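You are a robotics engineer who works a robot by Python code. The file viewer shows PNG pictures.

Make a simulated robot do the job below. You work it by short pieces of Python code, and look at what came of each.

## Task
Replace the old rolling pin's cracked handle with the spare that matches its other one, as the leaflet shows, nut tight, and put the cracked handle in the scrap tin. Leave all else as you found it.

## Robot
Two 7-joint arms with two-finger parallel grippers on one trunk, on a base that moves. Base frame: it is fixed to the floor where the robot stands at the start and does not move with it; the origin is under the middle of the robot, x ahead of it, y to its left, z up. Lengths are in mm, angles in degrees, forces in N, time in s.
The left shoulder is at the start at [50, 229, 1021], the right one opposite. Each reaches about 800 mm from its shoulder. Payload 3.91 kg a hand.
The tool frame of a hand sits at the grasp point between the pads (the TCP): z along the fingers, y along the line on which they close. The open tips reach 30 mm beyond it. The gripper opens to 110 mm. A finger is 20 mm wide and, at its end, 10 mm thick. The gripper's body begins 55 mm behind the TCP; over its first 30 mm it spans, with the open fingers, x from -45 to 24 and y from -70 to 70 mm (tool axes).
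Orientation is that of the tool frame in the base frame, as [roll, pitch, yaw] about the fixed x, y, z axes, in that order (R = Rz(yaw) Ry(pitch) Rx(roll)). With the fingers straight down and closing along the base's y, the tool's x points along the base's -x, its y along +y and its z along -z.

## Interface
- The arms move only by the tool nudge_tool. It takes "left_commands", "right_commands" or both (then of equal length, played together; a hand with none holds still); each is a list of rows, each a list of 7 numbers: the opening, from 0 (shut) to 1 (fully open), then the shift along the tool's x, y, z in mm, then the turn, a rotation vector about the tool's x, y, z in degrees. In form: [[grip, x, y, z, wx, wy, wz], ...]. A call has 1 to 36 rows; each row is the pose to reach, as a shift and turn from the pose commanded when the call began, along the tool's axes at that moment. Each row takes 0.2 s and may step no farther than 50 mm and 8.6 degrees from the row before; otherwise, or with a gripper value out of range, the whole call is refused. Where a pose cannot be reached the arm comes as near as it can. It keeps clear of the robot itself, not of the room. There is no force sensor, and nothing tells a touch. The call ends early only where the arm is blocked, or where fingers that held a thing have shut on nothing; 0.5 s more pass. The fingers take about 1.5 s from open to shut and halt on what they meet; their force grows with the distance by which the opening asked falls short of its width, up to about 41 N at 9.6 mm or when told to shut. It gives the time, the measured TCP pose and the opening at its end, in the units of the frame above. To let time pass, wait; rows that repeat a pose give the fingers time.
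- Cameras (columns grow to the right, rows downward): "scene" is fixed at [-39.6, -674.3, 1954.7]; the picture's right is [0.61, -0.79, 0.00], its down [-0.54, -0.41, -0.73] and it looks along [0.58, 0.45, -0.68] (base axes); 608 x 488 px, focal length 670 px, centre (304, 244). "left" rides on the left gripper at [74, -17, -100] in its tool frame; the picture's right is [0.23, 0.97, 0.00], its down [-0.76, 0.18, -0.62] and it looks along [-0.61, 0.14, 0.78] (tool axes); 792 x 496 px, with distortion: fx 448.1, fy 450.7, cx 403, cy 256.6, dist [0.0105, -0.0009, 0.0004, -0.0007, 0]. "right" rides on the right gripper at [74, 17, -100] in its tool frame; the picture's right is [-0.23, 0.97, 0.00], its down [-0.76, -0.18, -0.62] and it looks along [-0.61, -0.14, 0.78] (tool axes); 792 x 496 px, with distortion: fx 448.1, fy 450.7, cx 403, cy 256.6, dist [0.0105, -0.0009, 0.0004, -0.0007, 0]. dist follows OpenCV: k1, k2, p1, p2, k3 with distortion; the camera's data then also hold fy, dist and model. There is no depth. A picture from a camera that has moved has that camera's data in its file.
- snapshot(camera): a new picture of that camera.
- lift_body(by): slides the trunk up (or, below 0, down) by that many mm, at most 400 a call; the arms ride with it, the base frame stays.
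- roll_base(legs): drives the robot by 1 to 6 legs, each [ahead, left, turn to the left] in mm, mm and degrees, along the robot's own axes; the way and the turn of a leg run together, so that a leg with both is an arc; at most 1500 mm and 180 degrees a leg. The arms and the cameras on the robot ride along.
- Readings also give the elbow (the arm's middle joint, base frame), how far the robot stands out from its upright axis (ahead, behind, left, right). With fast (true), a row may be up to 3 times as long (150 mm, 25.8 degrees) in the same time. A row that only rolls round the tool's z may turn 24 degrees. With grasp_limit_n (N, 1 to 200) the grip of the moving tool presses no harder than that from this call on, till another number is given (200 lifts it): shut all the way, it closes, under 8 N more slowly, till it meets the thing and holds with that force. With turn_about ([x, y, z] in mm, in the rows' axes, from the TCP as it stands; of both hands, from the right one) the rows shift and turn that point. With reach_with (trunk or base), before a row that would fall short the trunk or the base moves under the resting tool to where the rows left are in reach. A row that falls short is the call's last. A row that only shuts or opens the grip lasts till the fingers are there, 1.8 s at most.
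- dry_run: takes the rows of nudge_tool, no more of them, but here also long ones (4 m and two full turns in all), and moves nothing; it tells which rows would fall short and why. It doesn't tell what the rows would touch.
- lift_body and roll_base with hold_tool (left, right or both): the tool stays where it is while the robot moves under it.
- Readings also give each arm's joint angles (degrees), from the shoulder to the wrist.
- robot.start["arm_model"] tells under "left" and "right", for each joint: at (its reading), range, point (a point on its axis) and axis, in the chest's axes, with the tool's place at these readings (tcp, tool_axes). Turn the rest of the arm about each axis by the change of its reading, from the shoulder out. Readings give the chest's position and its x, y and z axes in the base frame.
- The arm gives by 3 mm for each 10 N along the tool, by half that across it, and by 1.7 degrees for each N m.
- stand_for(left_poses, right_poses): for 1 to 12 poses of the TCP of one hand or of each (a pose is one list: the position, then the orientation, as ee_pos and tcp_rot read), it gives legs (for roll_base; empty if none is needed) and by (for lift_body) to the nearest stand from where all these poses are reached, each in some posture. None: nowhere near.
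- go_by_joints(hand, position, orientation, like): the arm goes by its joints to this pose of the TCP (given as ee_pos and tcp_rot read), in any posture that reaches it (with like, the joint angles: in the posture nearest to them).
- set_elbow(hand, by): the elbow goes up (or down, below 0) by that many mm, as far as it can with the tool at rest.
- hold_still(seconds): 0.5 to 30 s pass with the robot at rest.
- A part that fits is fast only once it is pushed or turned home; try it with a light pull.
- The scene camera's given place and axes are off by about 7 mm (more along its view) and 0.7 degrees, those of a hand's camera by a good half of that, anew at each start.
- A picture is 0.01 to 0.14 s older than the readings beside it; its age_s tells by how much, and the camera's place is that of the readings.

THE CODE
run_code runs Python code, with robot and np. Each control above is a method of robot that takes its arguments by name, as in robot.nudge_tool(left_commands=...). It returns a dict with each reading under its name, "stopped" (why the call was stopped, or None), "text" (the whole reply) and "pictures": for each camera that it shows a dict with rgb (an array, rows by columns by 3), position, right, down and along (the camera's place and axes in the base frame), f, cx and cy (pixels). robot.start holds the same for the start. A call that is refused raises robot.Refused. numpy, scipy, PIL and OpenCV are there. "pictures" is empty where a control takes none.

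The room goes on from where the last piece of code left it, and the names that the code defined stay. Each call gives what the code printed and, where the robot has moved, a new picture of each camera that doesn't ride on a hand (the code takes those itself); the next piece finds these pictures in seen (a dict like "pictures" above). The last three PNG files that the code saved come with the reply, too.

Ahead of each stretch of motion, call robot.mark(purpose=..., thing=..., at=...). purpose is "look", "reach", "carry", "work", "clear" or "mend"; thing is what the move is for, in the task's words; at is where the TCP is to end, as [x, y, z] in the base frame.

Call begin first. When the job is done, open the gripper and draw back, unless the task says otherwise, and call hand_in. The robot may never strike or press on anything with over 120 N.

Request:
begin()

```text
The code runs in /workdir/runs/start0.
t: 0.0
left_ee_pos: [529.2, 154.4, 1095.5]
left_tcp_rot: [-180.0, 0.1, -179.9]
left_width: 110.0
left_joint angles: [116.1, 20.7, -84.1, 58.1, -76.1, 115.2, -138.1]
left_elbow: [314.7, 318.5, 1151.0]
right_ee_pos: [388.7, -282.2, 1143.7]
right_tcp_rot: [180.0, 0.0, -180.0]
right_width: 109.9
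right_joint angles: [-16.4, 140.0, 42.0, 88.7, -41.5, 102.7, -149.3]
right_elbow: [131.9, -418.7, 1251.9]
trunk travel left (down, up): [-241.0, 262.0]
robot x, y, heading: [-1.1, 1.8, 0.0]
stands out: [578.0, 295.0, 386.0, 492.0]
chest position: [-0.8, -0.3, 1020.9]
chest axes: [[1.0, 0.0, 0.0], [0.0, 1.0, 0.0], [0.0, 0.0, 1.0]]
at 0 s; pictures: scene
```

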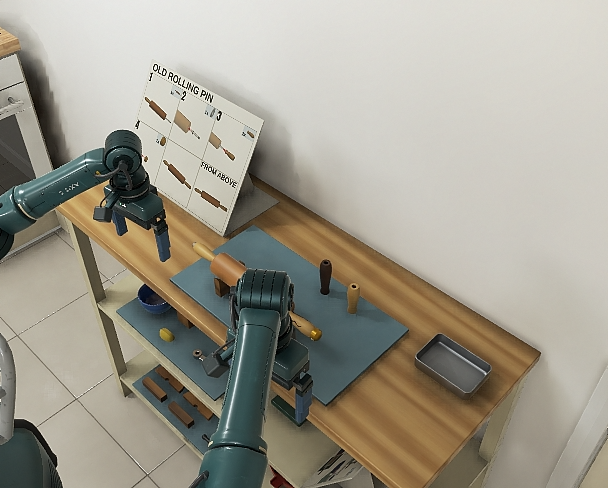

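```python
from PIL import Image
import json
print(robot.start.keys())
print({k:v for k,v in robot.start.items() if k not in ('pictures','text')})
P={}
for c in ['scene','left','right']:
    r=robot.snapshot(camera=c)
    p=r['pictures'][c]; P[c]=p
    print(c,{k:v for k,v in p.items() if k!='rgb'})
    im=Image.fromarray(p['rgb']); 
    im=im.resize((im.width*2,im.height*2),Image.LANCZOS); im.save(c+'.png')
```

```text
dict_keys(['stopped', 'text', 't', 'left_ee_pos', 'left_tcp_rot', 'left_width', 'left_joint angles', 'left_elbow', 'right_ee_pos', 'right_tcp_rot', 'right_width', 'right_joint angles', 'right_elbow', 'trunk travel left (down, up)', 'robot x, y, heading', 'stands out', 'chest position', 'chest axes', 'pictures', 'arm_model'])
{'stopped': None, 't': 0.0, 'left_ee_pos': [529.2, 154.4, 1095.5], 'left_tcp_rot': [-180.0, 0.1, -179.9], 'left_width': 110.0, 'left_joint angles': [116.1, 20.7, -84.1, 58.1, -76.1, 115.2, -138.1], 'left_elbow': [314.7, 318.5, 1151.0], 'right_ee_pos': [388.7, -282.2, 1143.7], 'right_tcp_rot': [180.0, 0.0, -180.0], 'right_width': 109.9, 'right_joint angles': [-16.4, 140.0, 42.0, 88.7, -41.5, 102.7, -149.3], 'right_elbow': [131.9, -418.7, 1251.9], 'trunk travel left (down, up)': [-241.0, 262.0], 'robot x, y, heading': [-1.1, 1.8, 0.0], 'stands out': [578.0, 295.0, 386.0, 492.0], 'chest position': [-0.8, -0.3, 1020.9], 'chest axes': [[1.0, 0.0, 0.0], [0.0, 1.0, 0.0], [0.0, 0.0, 1.0]], 'arm_model': {'left': {'at': [116.06, 20.7, -84.12, 58.14, -76.09, 115.16, -138.11], 'range': [[-66.0, 170.0], [-23.0, 147.0], [-147.0, 147.0], [2.0, 144.0], [-164.0, 164.0], [-115.0, 115.0], [-172.0, 172.0]], 'point': [[50.0, 164.6, 0.0], [50.0, 229.0, 0.0], [128.2, 261.9, 38.2], [315.9, 320.0, 132.3], [392.0, 277.8, 177.6], [529.4, 154.7, 264.6], [529.5,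 154.7, 209.6]], 'axis': [[0.0, -1.0, 0.0], [-0.4393, 0.0, 0.8983], [-0.8404, -0.3534, -0.4109], [0.4695, -0.0959, -0.8777], [-0.6736, 0.6037, -0.4263], [0.6669, 0.7451, 0.0014], [-0.0019, -0.0002, 1.0]], 'slides': [False, False, False, False, False, False, False], 'tcp': [529.8, 154.7, 74.6], 'tool_axes': [[-1.0, -0.0011, -0.0019], [-0.0011, 1.0, 0.0002], [0.0019, 0.0002, -1.0]]}, 'right': {'at': [-16.39, 140.05, 42.0, 88.65, -41.52, 102.67, -149.3], 'range': [[-66.0, 170.0], [-23.0, 147.0], [-147.0, 147.0], [2.0, 144.0], [-164.0, 164.0], [-115.0, 115.0], [-172.0, 172.0]], 'point': [[50.0, -164.6, 0.0], [50.0, -229.0, 0.0], [70.1, -288.7, 68.4], [133.7, -417.8, 232.0], [218.2, -383.1, 267.7], [389.4, -281.6, 312.6], [389.4, -281.6, 257.6]], 'axis': [[0.0, -1.0, 0.0], [-0.9594, 0.0, 0.2822], [0.2163, -0.6421, 0.7354], [-0.5073, 0.5697, 0.6466], [0.8391, 0.4977, 0.2198], [-0.5102, 0.8601, -0.0001], [0.0004, 0.0001, -1.0]], 'slides': [False, False, False, False, False, False, False], 'tcp': [389.5, -281.5, 122.6], 'tool_axes': [[-1.0, 0.0004, -0.0004], [0.0004, 1.0, 0.0001], [0.0004, 0.0001, -1.0]]}}}
scene {'position': array([ -39.6, -674.3, 1954.7]), 'right': array([ 0.6072, -0.7946,  0.    ]), 'down': array([-0.539 , -0.4119, -0.7347]), 'along': array([ 0.5838,  0.4461, -0.6784]), 'f': 670.4, 'cx': 304.0, 'cy': 244.0, 'age_s': 0.017}
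left {'position': array([ 455.6,  136.8, 1196.4]), 'right': array([-0.2298,  0.9733,  0.0015]), 'down': array([0.7595, 0.1784, 0.6255]), 'along': array([ 0.6085,  0.1448, -0.7803]), 'f': 448.1, 'cx': 403.0, 'cy': 256.6, 'fy': 450.7, 'dist': array([ 0.0105, -0.0009,  0.0004, -0.0007,  0.    ]), 'model': 'radial', 'age_s': 0.032}
right {'position': array([ 315.9, -265.1, 1243.9]), 'right': array([ 0.2264,  0.9741, -0.0018]), 'down': array([ 0.7617, -0.1759,  0.6237]), 'along': array([ 0.6072, -0.1425, -0.7816]), 'f': 448.1, 'cx': 403.0, 'cy': 256.6, 'fy': 450.7, 'dist': array([ 0.0105, -0.0009,  0.0004, -0.0007,  0.    ]), 'model': 'radial', 'age_s': 0.024}
at 0 s; pictures: scene.png, left.png, right.png
```

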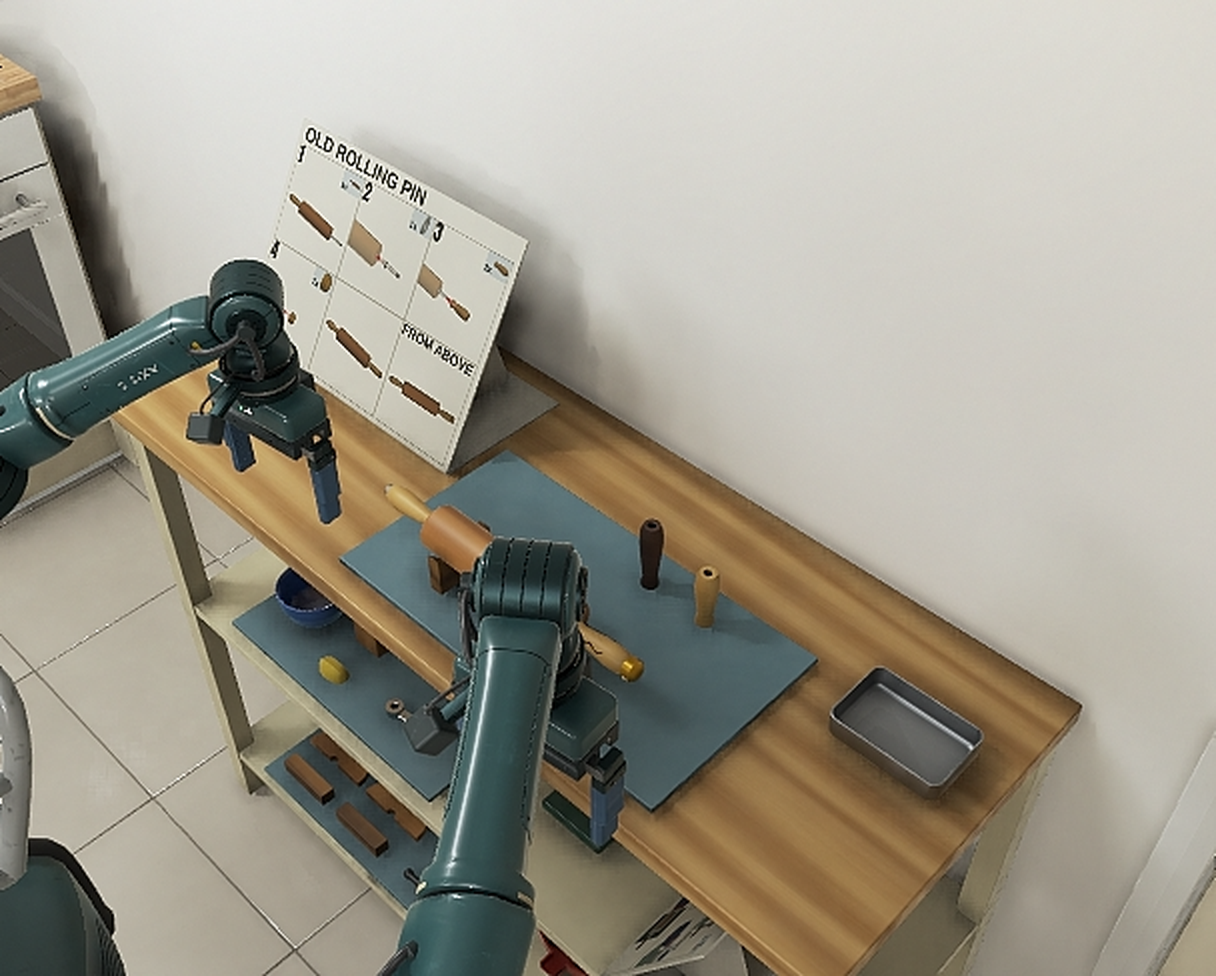

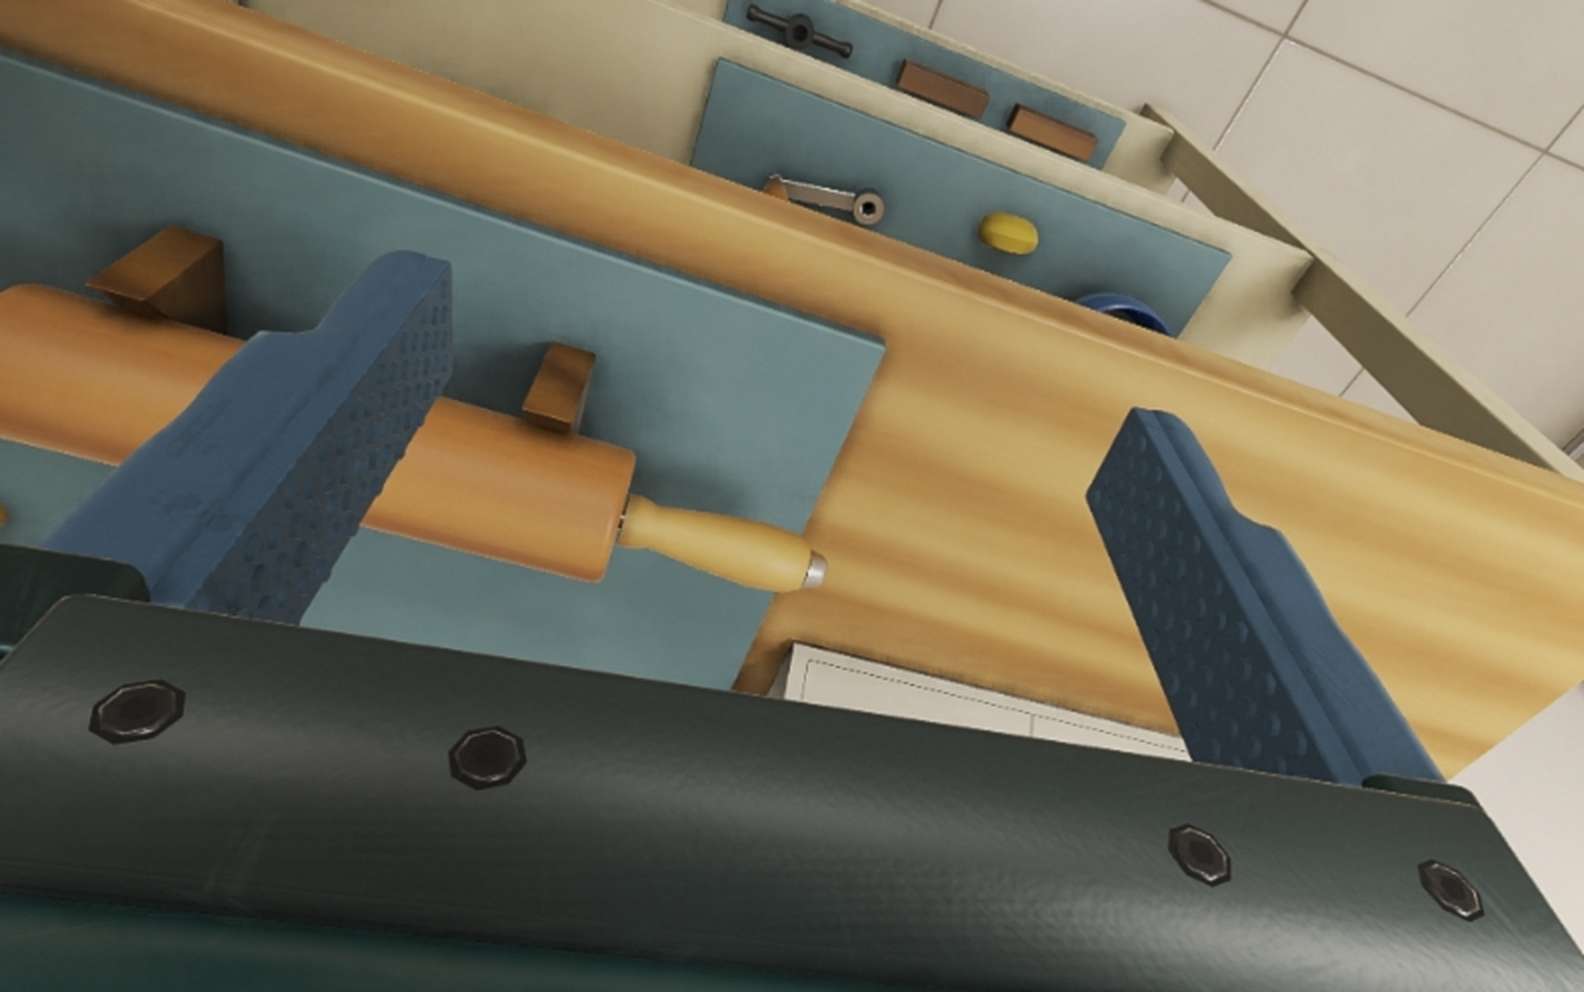

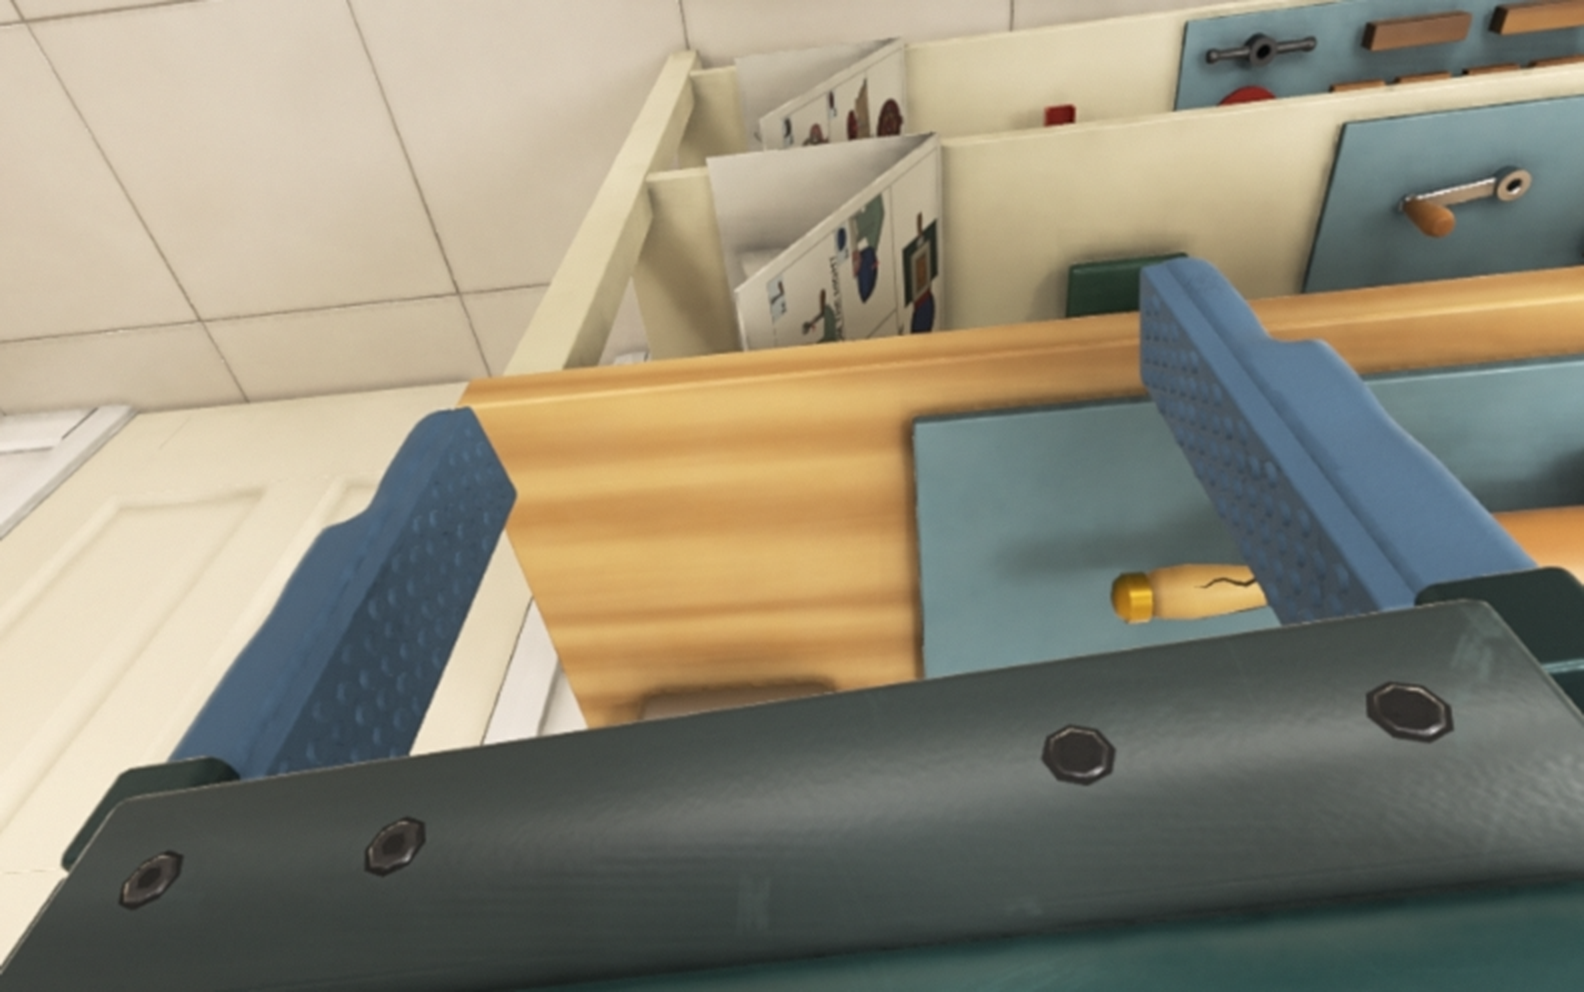

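```python
import cv2
def avg(c,n=6):
    ps=[robot.snapshot(camera=c)['pictures'][c] for i in range(n)]
    p=dict(ps[-1]); p['rgb']=np.mean([q['rgb'].astype(float) for q in ps],0).round().astype(np.uint8)
    return p
def crop(p,box,s,name):
    im=Image.fromarray(p['rgb']).crop(box)
    im=im.resize((int(im.width*s),int(im.height*s)),Image.BICUBIC); im.save(name)
S0=avg('scene',10)
crop(S0,(120,50,280,240),7,'a.png')
crop(S0,(170,220,430,410),5,'b.png')
```

```text
at 0 s; pictures: a.png, b.png
```

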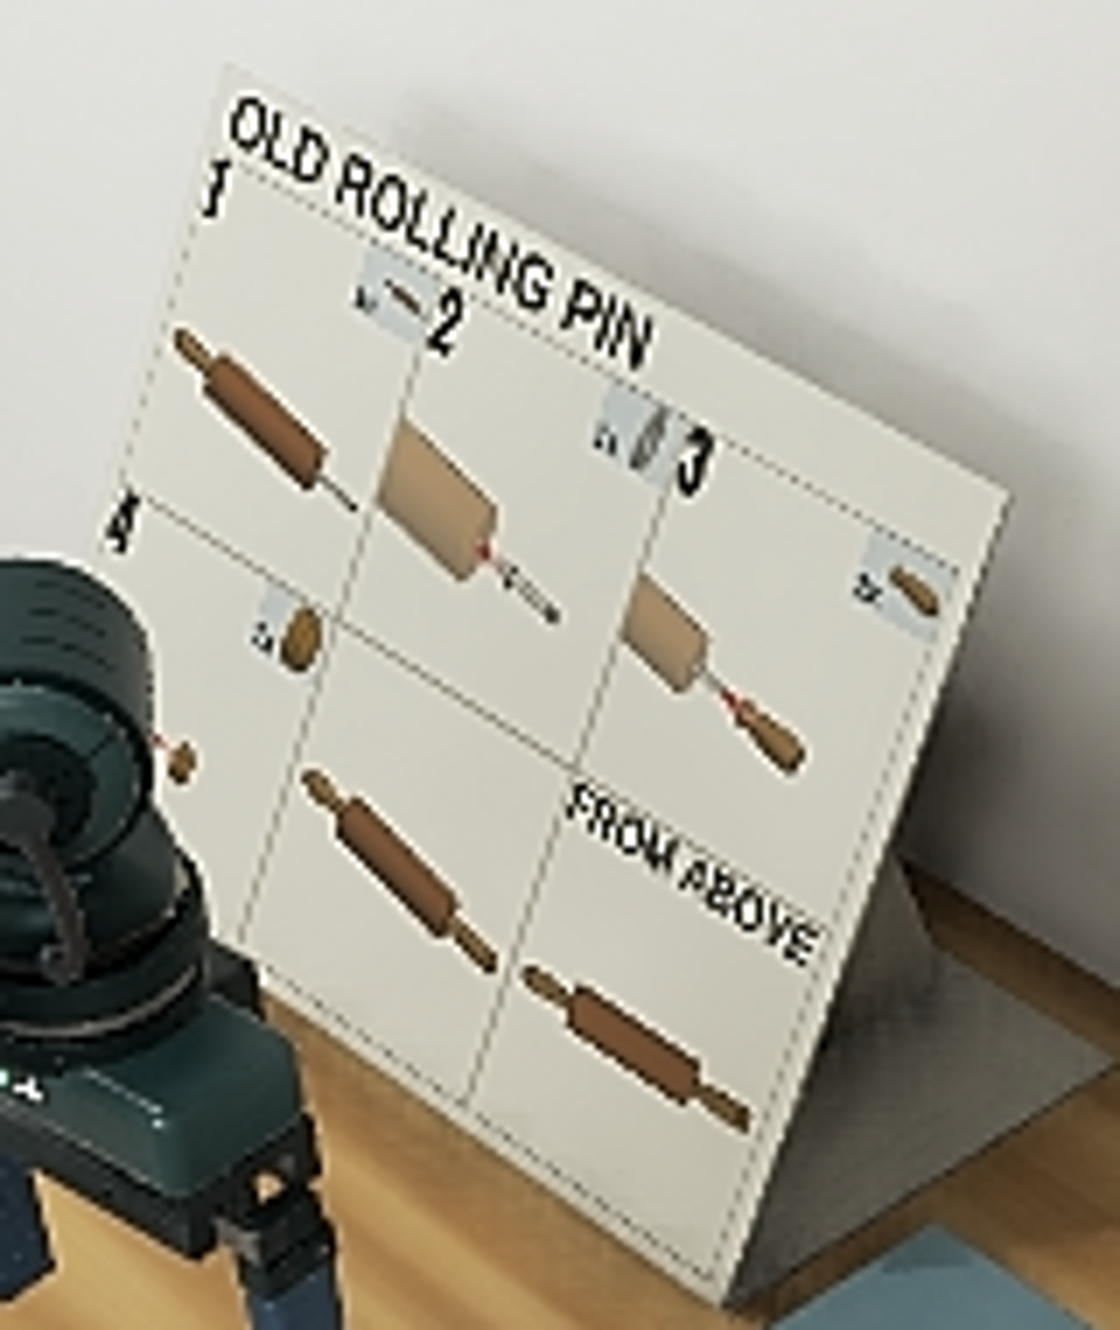

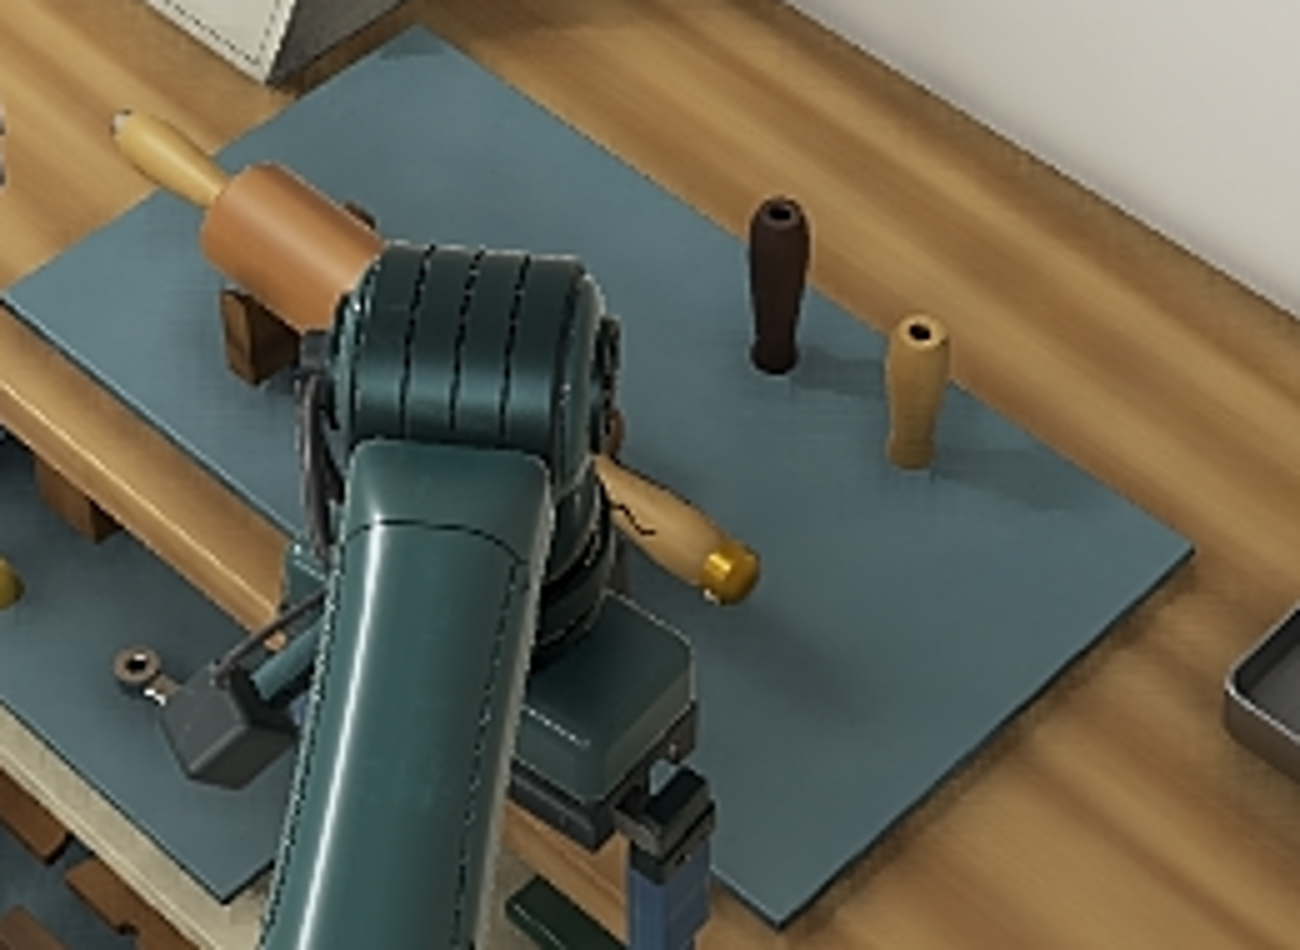

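```python
from scipy.spatial.transform import Rotation as Rot
np.set_printoptions(precision=2,suppress=True)
def ray(p,u,v):
    fx=p['f']; fy=p.get('fy',fx)
    if 'dist' in p:
        K=np.array([[fx,0,p['cx']],[0,fy,p['cy']],[0,0,1]])
        x,y=cv2.undistortPoints(np.array([[[u,v]]],float),K,np.array(p['dist'],float))[0,0]
    else: x,y=(u-p['cx'])/fx,(v-p['cy'])/fy
    d=np.array(p['along'])+x*np.array(p['right'])+y*np.array(p['down'])
    return np.array(p['position'],float),d/np.linalg.norm(d)
def proj(p,X):
    X=np.atleast_2d(np.array(X,float))-p['position']
    c=np.stack([X@p['right'],X@p['down'],X@p['along']],1)
    fx=p['f']; fy=p.get('fy',fx)
    K=np.array([[fx,0,p['cx']],[0,fy,p['cy']],[0,0,1]])
    return cv2.projectPoints(c,np.zeros(3),np.zeros(3),K,np.array(p.get('dist',np.zeros(5)),float))[0][:,0]
def tri(*obs):
    A=np.zeros((3,3));b=np.zeros(3);rs=[]
    for p,u,v in obs:
        o,d=ray(p,u,v);M=np.eye(3)-np.outer(d,d);A+=M;b+=M@o;rs.append((o,M))
    X=np.linalg.solve(A,b)
    return X,[round(float(np.linalg.norm(M@(X-o))),1) for o,M in rs]
def onz(p,u,v,z):
    o,d=ray(p,u,v);return o+d*(z-o[2])/d[2]
L0=avg('left',6);R0=avg('right',6)
print('nut',tri((S0,316,334),(R0,567.5,298.5)))
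print('lend',tri((S0,194.4,244),(L0,408,285)))
print('mat nl',tri((S0,170,279),(L0,442.5,171.5)))
print('mat nr',tri((S0,326,404),(R0,456.5,210)))
crop(L0,(230,150,450,320),6,'a.png')
crop(R0,(530,260,660,330),10,'b.png')
crop(L0,(0,90,220,290),6,'c.png')
```

```text
nut (array([ 650.76, -177.05,  926.27]), [1.2, 1.2])
lend (array([693.54, 197.55, 927.45]), [0.5, 0.5])
mat nl (array([617.21, 208.26, 870.41]), [0.2, 0.2])
mat nr (array([ 559.25, -268.28,  875.69]), [1.4, 1.4])
at 0 s; pictures: a.png, b.png, c.png
```

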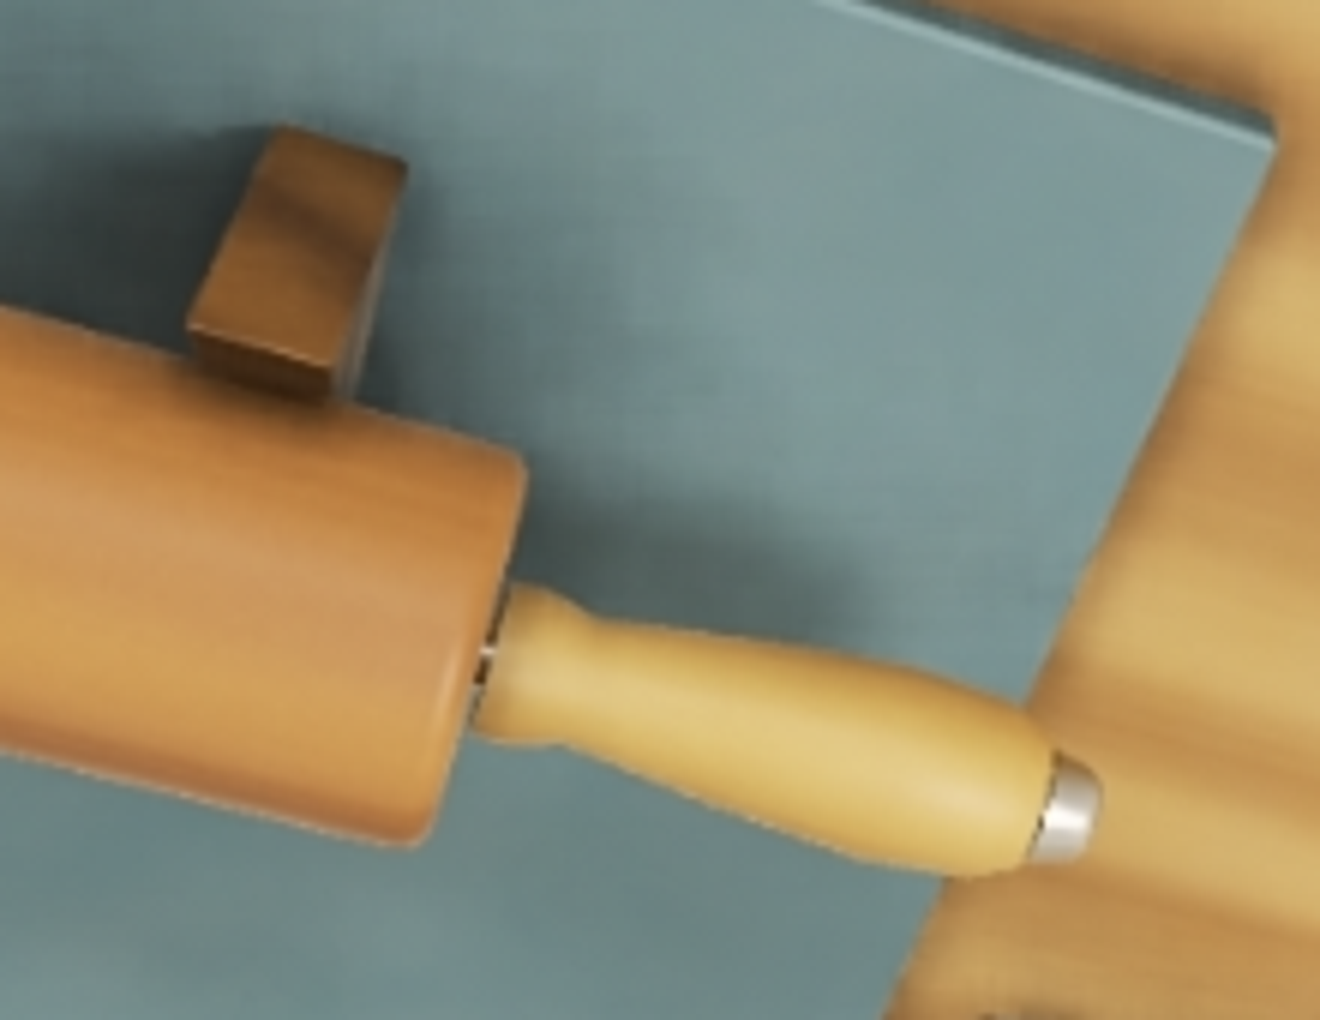

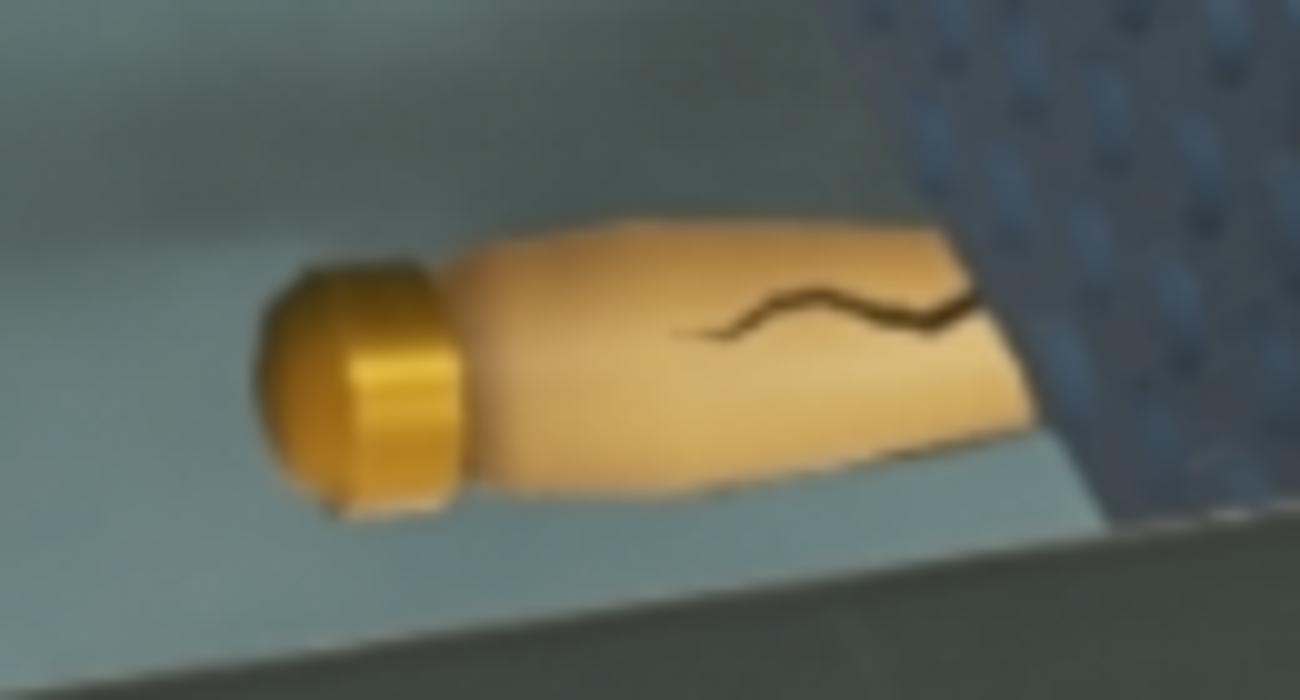

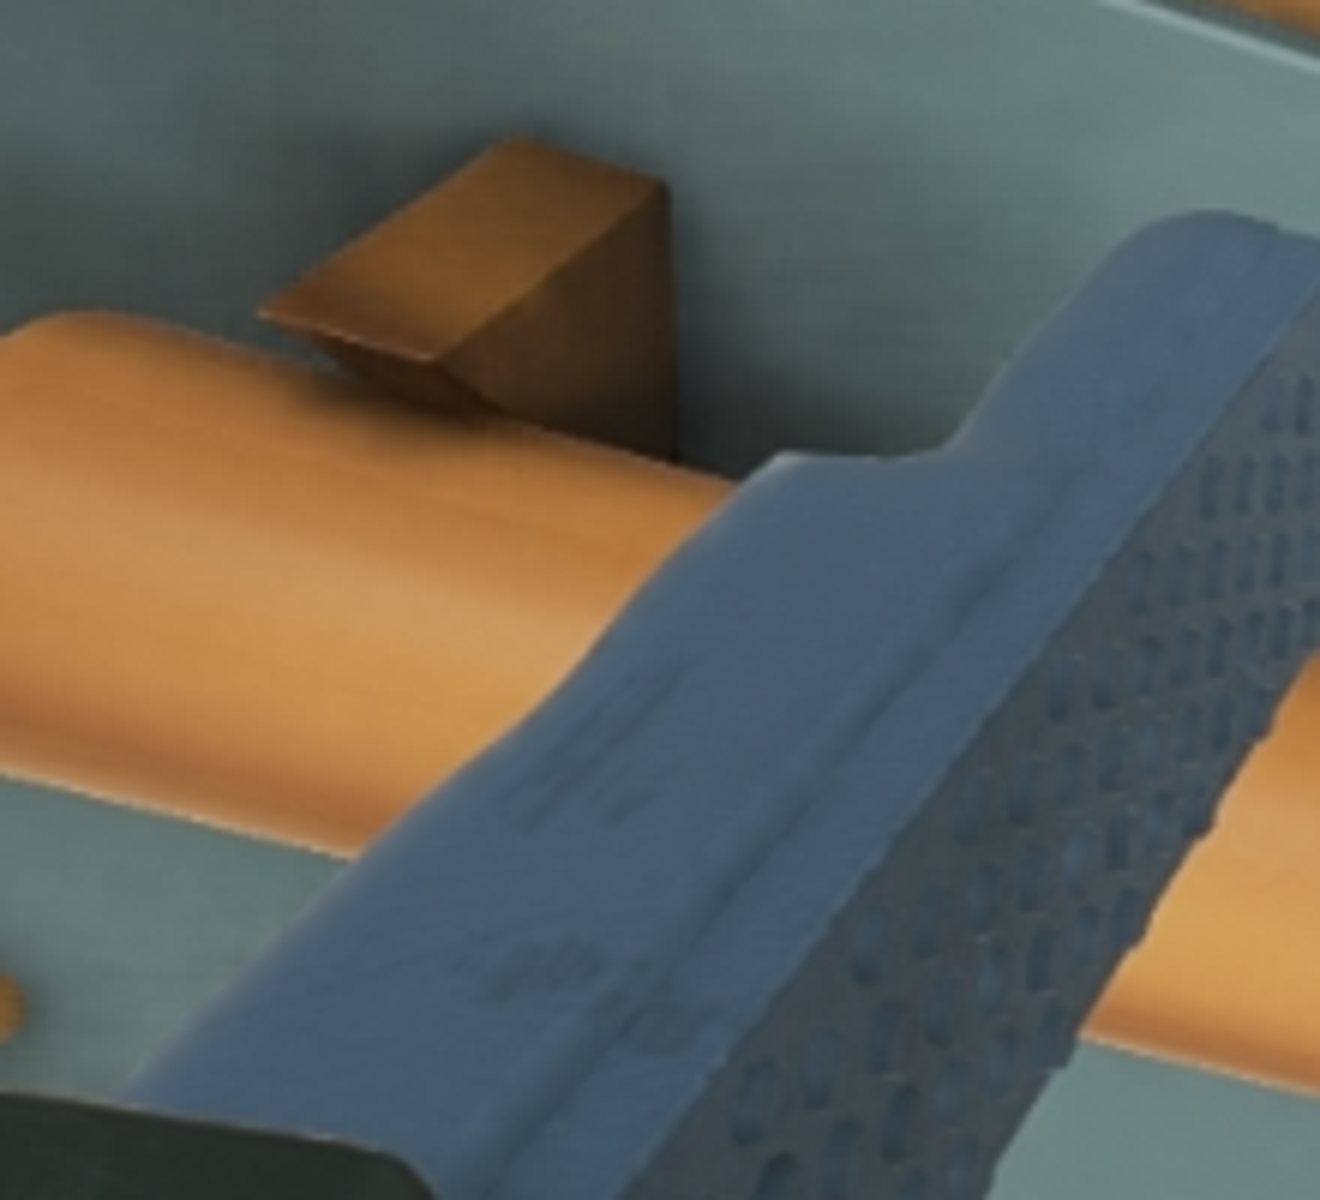

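```python
zm=873
def sc(x,y): return 170+x/5-0.5,220+y/5-0.5
for n,(x,y) in dict(dark=(775,358),light=(910,452),matfl=(418,27),matfr=(1193,548),matnr=(780,920),matnl=(0,295)).items():
    print(n,onz(S0,*sc(x,y),zm))
for z in (945,950,955,960):
    print(z,onz(S0,*sc(780,212),z),onz(S0,*sc(919,331),z))
crop(S0,(400,320,550,420),8,'a.png')
for n,(u,v) in dict(tfr=(541,352),tnl=(57,208),tn=(385,487),tn2=(200,326)).items(): print(n,onz(S0,u,v,868))
print('table near right',onz(R0,232,203,868))
for (u,v) in [(438,332),(493,366),(469,395),(413,357)]: print('tin rim',onz(S0,u,v,900))
# shelves
print('shelf1 mat nl',tri((S0,116.5,312),(L0,615,126)))
print('shelf1 mat nr',tri((S0,215,400),(L0,360,29),(R0,672,61)))
print('shelf1 corner',tri((S0,98,305),(L0,656,128)))
print('shelf2 corner',tri((S0,120,377),(L0,587,64)))
# barrel & cradles
for n,(u,v) in dict(bl1=(230+527/6,150+462/6),bl2=(230+428/6,150+845/6),h1=(230+1058/6,150+752/6),h2=(230+1025/6,150+862/6),b3=(730/6,90+482/6),b4=(350/6,90+858/6)).items(): print(n,onz(L0,u-.5,v-.5,927))
for n,(u,v) in dict(c1=(230+280/6,150+125/6),c2=(230+408/6,150+162/6),c3=(518/6,90+138/6),c4=(668/6,90+182/6)).items(): print(n,onz(L0,u-.5,v-.5,872))
```

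```text
dark [796.84 -92.18 873.  ]
light [ 787.34 -170.92  873.  ]
matfl [870.31 178.21 873.  ]
matfr [ 815.02 -295.22  873.  ]
matnr [ 562.66 -265.28  873.  ]
matnl [616.24 208.21 873.  ]
945 [812.23 -81.78 945.  ] [ 789.98 -169.46  945.  ]
950 [808.01 -84.71 950.  ] [ 785.87 -171.96  950.  ]
955 [803.8  -87.64 955.  ] [ 781.76 -174.46  955.  ]
960 [799.58 -90.58 960.  ] [ 777.65 -176.96  960.  ]
tfr [ 930.99 -539.5   868.  ]
tnl [622.05 619.95 868.  ]
tn [ 491.6  -443.33  868.  ]
tn2 [559.68  59.8  868.  ]
table near right [ 505.2  -481.62  868.  ]
tin rim [ 823.96 -356.86  900.  ]
tin rim [ 813.53 -483.22  900.  ]
tin rim [ 725.09 -477.13  900.  ]
tin rim [ 738.27 -348.94  900.  ]
shelf1 mat nl (array([661.31, 545.37, 488.01]), [1.3, 1.3])
shelf1 mat nr (array([615.88, 112.19, 482.02]), [3.4, 1.3, 3.2])
shelf1 corner (array([653.89, 623.75, 471.69]), [1.1, 1.1])
shelf2 corner (array([648.64, 614.63, 129.41]), [1.6, 1.6])
bl1 [652.72 119.43 927.  ]
bl2 [719.02 113.48 927.  ]
h1 [683.17 193.24 927.  ]
h2 [703.55 193.48 927.  ]
b3 [636.95 -12.13 927.  ]
b4 [701.49 -64.52 927.  ]
c1 [645.93  77.59 872.  ]
c2 [647.56  94.7  872.  ]
c3 [630.54 -60.41 872.  ]
c4 [632.19 -43.66 872.  ]
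at 0 s; pictures: a.png
```

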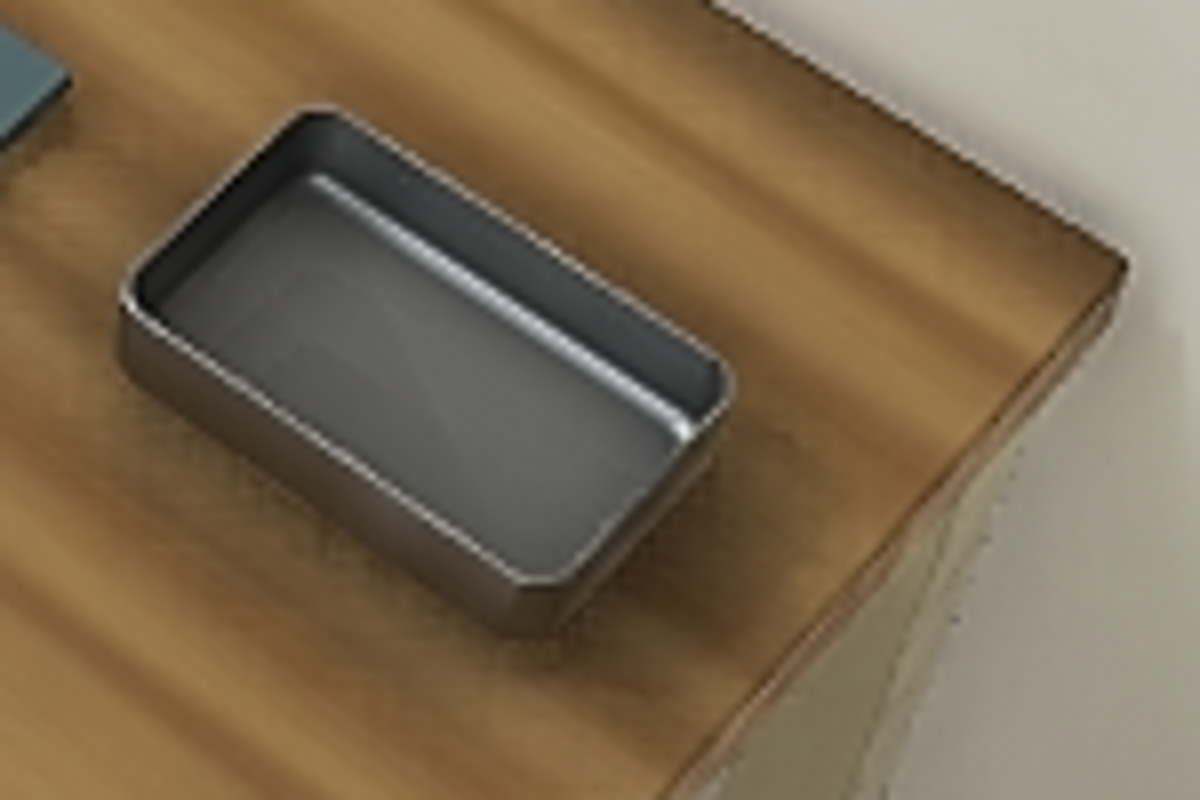

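```python
from scipy.optimize import least_squares
AM=robot.start['arm_model']
def fk(h,q,chest):
    m=AM[h];T=np.eye(4);pts=[]
    for i in range(7):
        a=np.array(m['axis'][i]);a/=np.linalg.norm(a);p=np.array(m['point'][i])
        pts.append(T[:3,:3]@p+T[:3,3]+chest)
        Rr=Rot.from_rotvec(a*np.radians(q[i]-m['at'][i])).as_matrix()
        E=np.eye(4);E[:3,:3]=Rr;E[:3,3]=p-Rr@p;T=T@E
    return T[:3,:3]@m['tcp']+T[:3,3]+chest,T[:3,:3]@np.array(m['tool_axes']).T,np.array(pts)
def ik(h,p,R,q0,chest,w=0.02):
    rg=np.array(AM[h]['range']);q0=np.clip(q0,rg[:,0]+.5,rg[:,1]-.5)
    def f(q):
        pp,RR,_=fk(h,q,chest)
        return np.r_[pp-p,3*np.degrees(Rot.from_matrix(RR@R.T).as_rotvec()),w*(q-q0)]
    s=least_squares(f,q0,bounds=(rg[:,0],rg[:,1]))
    return s.x,np.linalg.norm(s.fun[:6])
def frame(z,x):
    z=np.array(z,float);z/=np.linalg.norm(z);x=np.array(x,float);x=x-z*(x@z);x/=np.linalg.norm(x)
    return np.stack([x,np.cross(z,x),z],1)
def rpy(R): return Rot.from_matrix(R).as_euler('xyz',degrees=True)
def Rof(e): return Rot.from_euler('xyz',e,degrees=True).as_matrix()
for z in (100,200,300,400): print(z,onz(S0,58,460,z),onz(S0,32,420,z),onz(S0,57,486,z))
crop(S0,(0,300,160,488),5,'a.png')
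a0=np.array([-0.1135,-0.9935,0])
for sgn in (1,-1):
    for ch in ([200,-80,1120],[200,-80,1200]):
        q,e=ik('left',np.array([672,10,930.]),frame([0,0,-1],sgn*a0),np.array(robot.start['left_joint angles']),np.array(ch));print(sgn,ch,q,e,fk('left',q,np.array(ch))[2][3])
def pose(p,R): return [float(v) for v in np.r_[p,rpy(R)]]
D=frame([0,0,-1],[-1,0,0])
print(robot.stand_for(left_poses=[pose([672,10,930],frame([0,0,-1],a0))],right_poses=[pose([787,-171,940],D),pose([775,-417,940],D),pose([787,-171,1040],D)])['text'])
```

```text
100 [340.06 551.8  100.  ] [377.5 731.4 100. ] [285.73 485.71 100.  ]
200 [319.59 485.69 200.  ] [355.01 655.61 200.  ] [268.19 423.16 200.  ]
300 [299.12 419.58 300.  ] [332.52 579.82 300.  ] [250.65 360.62 300.  ]
400 [278.65 353.48 400.  ] [310.03 504.03 400.  ] [233.11 298.07 400.  ]
1 [200, -80, 1120] [ 92.74  27.88 -93.62  94.27 -87.75  87.5  -30.26] 0.02472483713863232 [ 533.06  276.34 1132.3 ]
1 [200, -80, 1200] [ 81.31  27.26 -92.75  92.3  -98.03  83.63 -30.85] 0.02643758101705024 [ 531.28  273.23 1156.03]
-1 [200, -80, 1120] [ 133.22    8.27 -146.43  115.6   -90.03   31.96 -172.  ] 74.82320962666792 [ 486.1   182.64 1319.03]
-1 [200, -80, 1200] [ 120.32    7.59 -147.    109.24  -95.81   32.52 -172.  ] 59.2549250141262 [ 524.95  179.15 1341.37]
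legs: [[225.0, -75.0, 0.0], [0.0, 0.0, 15.0]]
by: 100.0
at 0 s; pictures: scene, a.png
```

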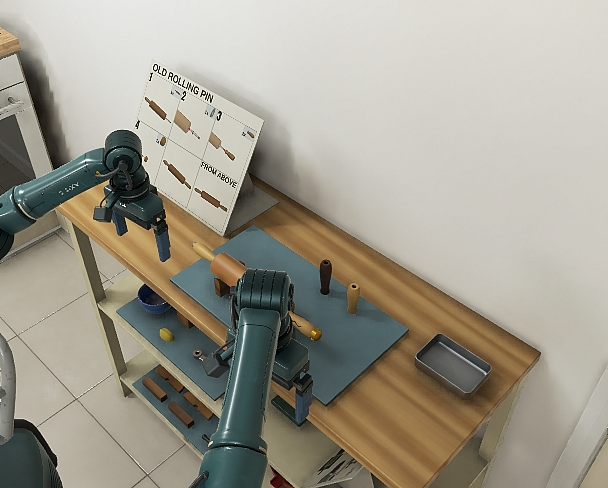

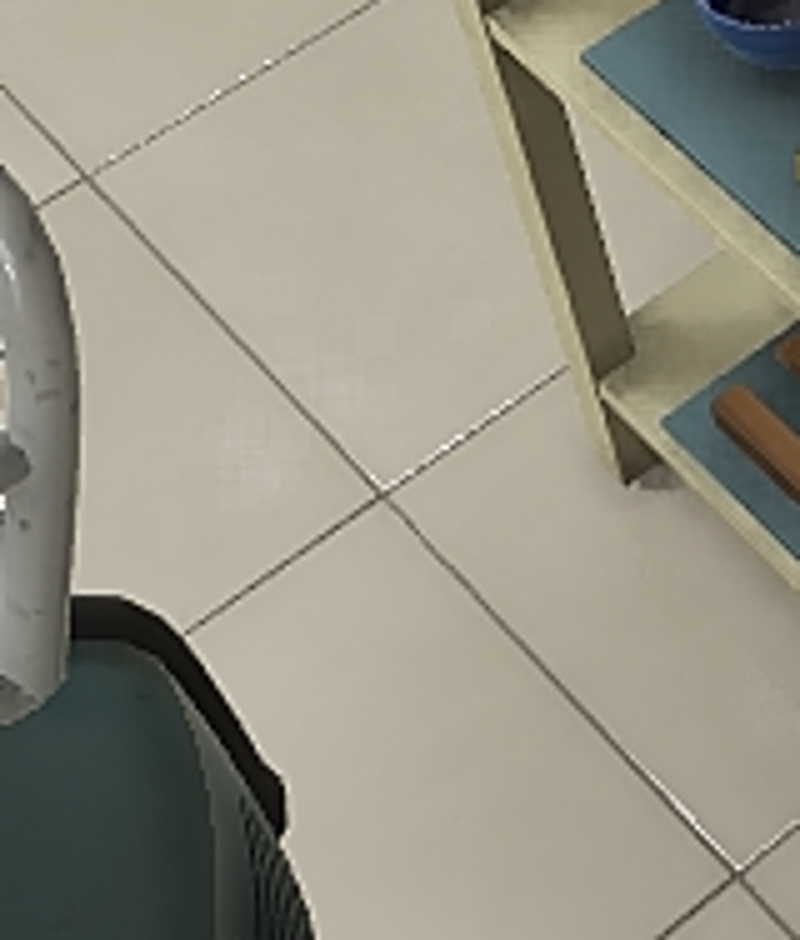

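```python
def ikc(h,p,R,q0,chest):
    # ik preferring mid-range joints
    rg=np.array(AM[h]['range']);mid=rg.mean(1);half=(rg[:,1]-rg[:,0])/2
    q0=np.clip(q0,rg[:,0]+.5,rg[:,1]-.5)
    def f(q):
        pp,RR,_=fk(h,q,chest)
        return np.r_[pp-p,3*np.degrees(Rot.from_matrix(RR@R.T).as_rotvec()),2*(((q-mid)/half)**3)[:6]]
    s=least_squares(f,q0,bounds=(rg[:,0],rg[:,1]))
    return s.x.round(0),round(np.linalg.norm(s.fun[:6]),1),fk(h,s.x,chest)[2][3].round(0)
ch=np.array([190,-40,1141.])
qL=np.array([92.74,27.88,-93.62,94.27,-87.75,87.5,-30.26]);qR=np.array(robot.start['right_joint angles'])
print('L grasp',ikc('left',np.array([672,10,930.]),frame([0,0,-1],a0),qL,ch))
for th,yw in ((30,6.5),(30,20),(40,6.5),(40,20)):
    u=np.array([-np.sin(np.radians(yw))*np.cos(np.radians(th)),-np.cos(np.radians(yw))*np.cos(np.radians(th)),np.sin(np.radians(th))])
    C=np.array([650,30,1040.])
    zl=np.array([0,0,-1.]);zl-=u*(zl@u)
    print(th,yw,'L work',ikc('left',C,frame(zl,u),qL,ch))
    for d in (200,320):
        q=qR.copy();q[6]=0
        print('   R',d,ikc('right',C+u*d,frame(-u,[1,0,0]),q,ch))
for p in ([787,-171,945],[787,-171,1020],[660,-235,905],[775,-417,960]):
    for x in ([0,1,0],[1,0,0],[0,-1,0]):
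        q=qR.copy();q[6]=0
        print(p,x,ikc('right',np.array(p,float),frame([0,0,-1],x),q,ch))
```

```text
L grasp (array([  96.,   20., -102.,   88.,  -84.,   80.,  -30.]), np.float64(0.0), array([ 537.,  274., 1169.]))
30 6.5 L work (array([ 96.,  39., -86.,  98., -66.,  73., -39.]), np.float64(0.0), array([ 491.,  370., 1168.]))
   R 200 (array([-41., 130.,  44., 109.,  -5.,  40.,  14.]), np.float64(0.0), array([ 387., -497., 1291.]))
   R 320 (array([-26., 120.,  36., 102.,  -8.,  61.,  16.]), np.float64(0.0), array([ 326., -533., 1281.]))
30 20 L work (array([ 98.,  36., -90.,  92., -59.,  77., -56.]), np.float64(0.0), array([ 499.,  356., 1177.]))
   R 200 (array([-32., 124.,  42., 127., -27.,  23.,  37.]), np.float64(0.0), array([ 350., -518., 1291.]))
   R 320 (array([ -4., 106.,  28., 124., -28.,  49.,  40.]), np.float64(0.0), array([ 264., -564., 1236.]))
40 6.5 L work (array([ 89.,  43., -81.,  99., -63.,  68., -44.]), np.float64(0.0), array([ 481.,  385., 1140.]))
   R 200 (array([-42., 135.,  55., 105., -21.,  48.,  34.]), np.float64(0.0), array([ 401., -477., 1306.]))
   R 320 (array([-30., 127.,  51.,  96., -17.,  68.,  31.]), np.float64(0.0), array([ 351., -506., 1308.]))
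40 20 L work (array([ 92.,  39., -85.,  91., -54.,  75., -61.]), np.float64(0.0), array([ 493.,  368., 1153.]))
   R 200 (array([-35., 131.,  55., 119., -39.,  36.,  55.]), np.float64(0.0), array([ 371., -493., 1311.]))
   R 320 (array([-17., 119.,  49., 114., -29.,  57.,  47.]), np.float64(0.0), array([ 300., -532., 1294.]))
[787, -171, 945] [0, 1, 0] (array([-66., 147.,  54.,  88., -69.,  54., -45.]), np.float64(73.0), array([ 490., -424., 1240.]))
[787, -171, 945] [1, 0, 0] (array([-66., 147.,  54.,  88., -69.,  54.,  45.]), np.float64(73.1), array([ 490., -424., 1240.]))
[787, -171, 945] [0, -1, 0] (array([-66., 147.,  54.,  88., -69.,  54., 135.]), np.float64(73.1), array([ 490., -424., 1240.]))
[787, -171, 1020] [0, 1, 0] (array([-66., 147.,  65.,  83., -70.,  67., -46.]), np.float64(61.3), array([ 490., -423., 1243.]))
[787, -171, 1020] [1, 0, 0] (array([-66., 147.,  65.,  83., -70.,  67.,  44.]), np.float64(61.4), array([ 490., -423., 1243.]))
[787, -171, 1020] [0, -1, 0] (array([-66., 147.,  65.,  83., -70.,  67., 134.]), np.float64(61.4), array([ 490., -423., 1243.]))
[660, -235, 905] [0, 1, 0] (array([-65., 146.,  46., 100., -72.,  60., -37.]), np.float64(0.0), array([ 485., -432., 1241.]))
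[660, -235, 905] [1, 0, 0] (array([-65., 146.,  46., 100., -72.,  60.,  53.]), np.float64(0.0), array([ 485., -431., 1241.]))
[660, -235, 905] [0, -1, 0] (array([-65., 146.,  46., 100., -72.,  60., 142.]), np.float64(0.0), array([ 485., -432., 1241.]))
[775, -417, 960] [0, 1, 0] (array([-66., 146.,  37.,  57., -50.,  71., -84.]), np.float64(0.1), array([ 486., -434., 1233.]))
[775, -417, 960] [1, 0, 0] (array([-66., 146.,  37.,  57., -50.,  71.,   6.]), np.float64(0.1), array([ 486., -434., 1233.]))
[775, -417, 960] [0, -1, 0] (array([-66., 146.,  37.,  57., -50.,  71.,  96.]), np.float64(0.1), array([ 487., -434., 1233.]))
at 0 s; pictures: none, as the robot has not moved
```

```python
def show(r):
    for k in ('stopped','t','left_ee_pos','left_tcp_rot','left_width','left_joint angles','right_ee_pos','right_tcp_rot','right_width','right_joint angles','chest position','robot x, y, heading','stands out'):
        if k in r: print(k,r[k])
robot.mark(purpose='reach',thing='old rolling pin',at=[719,114,1215])
r=robot.lift_body(by=120); print(r['stopped'])
L1=avg('left',4);R1=avg('right',4)
r=robot.roll_base(legs=[[190,-40,0]]); print(r['text']); ST=r
L2=avg('left',4);R2=avg('right',4)
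crop(L2,(0,0,792,496),2,'left.png');crop(R2,(0,0,792,496),2,'right.png')
```

```text
None
t: 3.9
left_ee_pos: [720.9, 115.2, 1215.6]
left_tcp_rot: [-180.0, 0.1, -179.9]
left_width: 110.0
left_joint angles: [116.0, 20.7, -84.1, 58.2, -76.1, 115.2, -138.1]
left_elbow: [508.3, 280.5, 1270.5]
right_ee_pos: [582.0, -320.7, 1264.2]
right_tcp_rot: [180.0, 0.0, -180.0]
right_width: 109.9
right_joint angles: [-16.4, 140.0, 42.0, 88.7, -41.5, 102.7, -149.2]
right_elbow: [325.8, -457.8, 1373.7]
trunk travel left (down, up): [-361.0, 142.0]
robot x, y, heading: [193.6, -39.4, 0.1]
stands out: [578.0, 295.0, 386.0, 492.0]
chest position: [191.4, -39.4, 1141.1]
chest axes: [[1.0, 0.0, -0.0005], [0.0, 1.0, 0.0001], [0.0005, -0.0001, 1.0]]
at 4 s; pictures: scene, left.png, right.png
```

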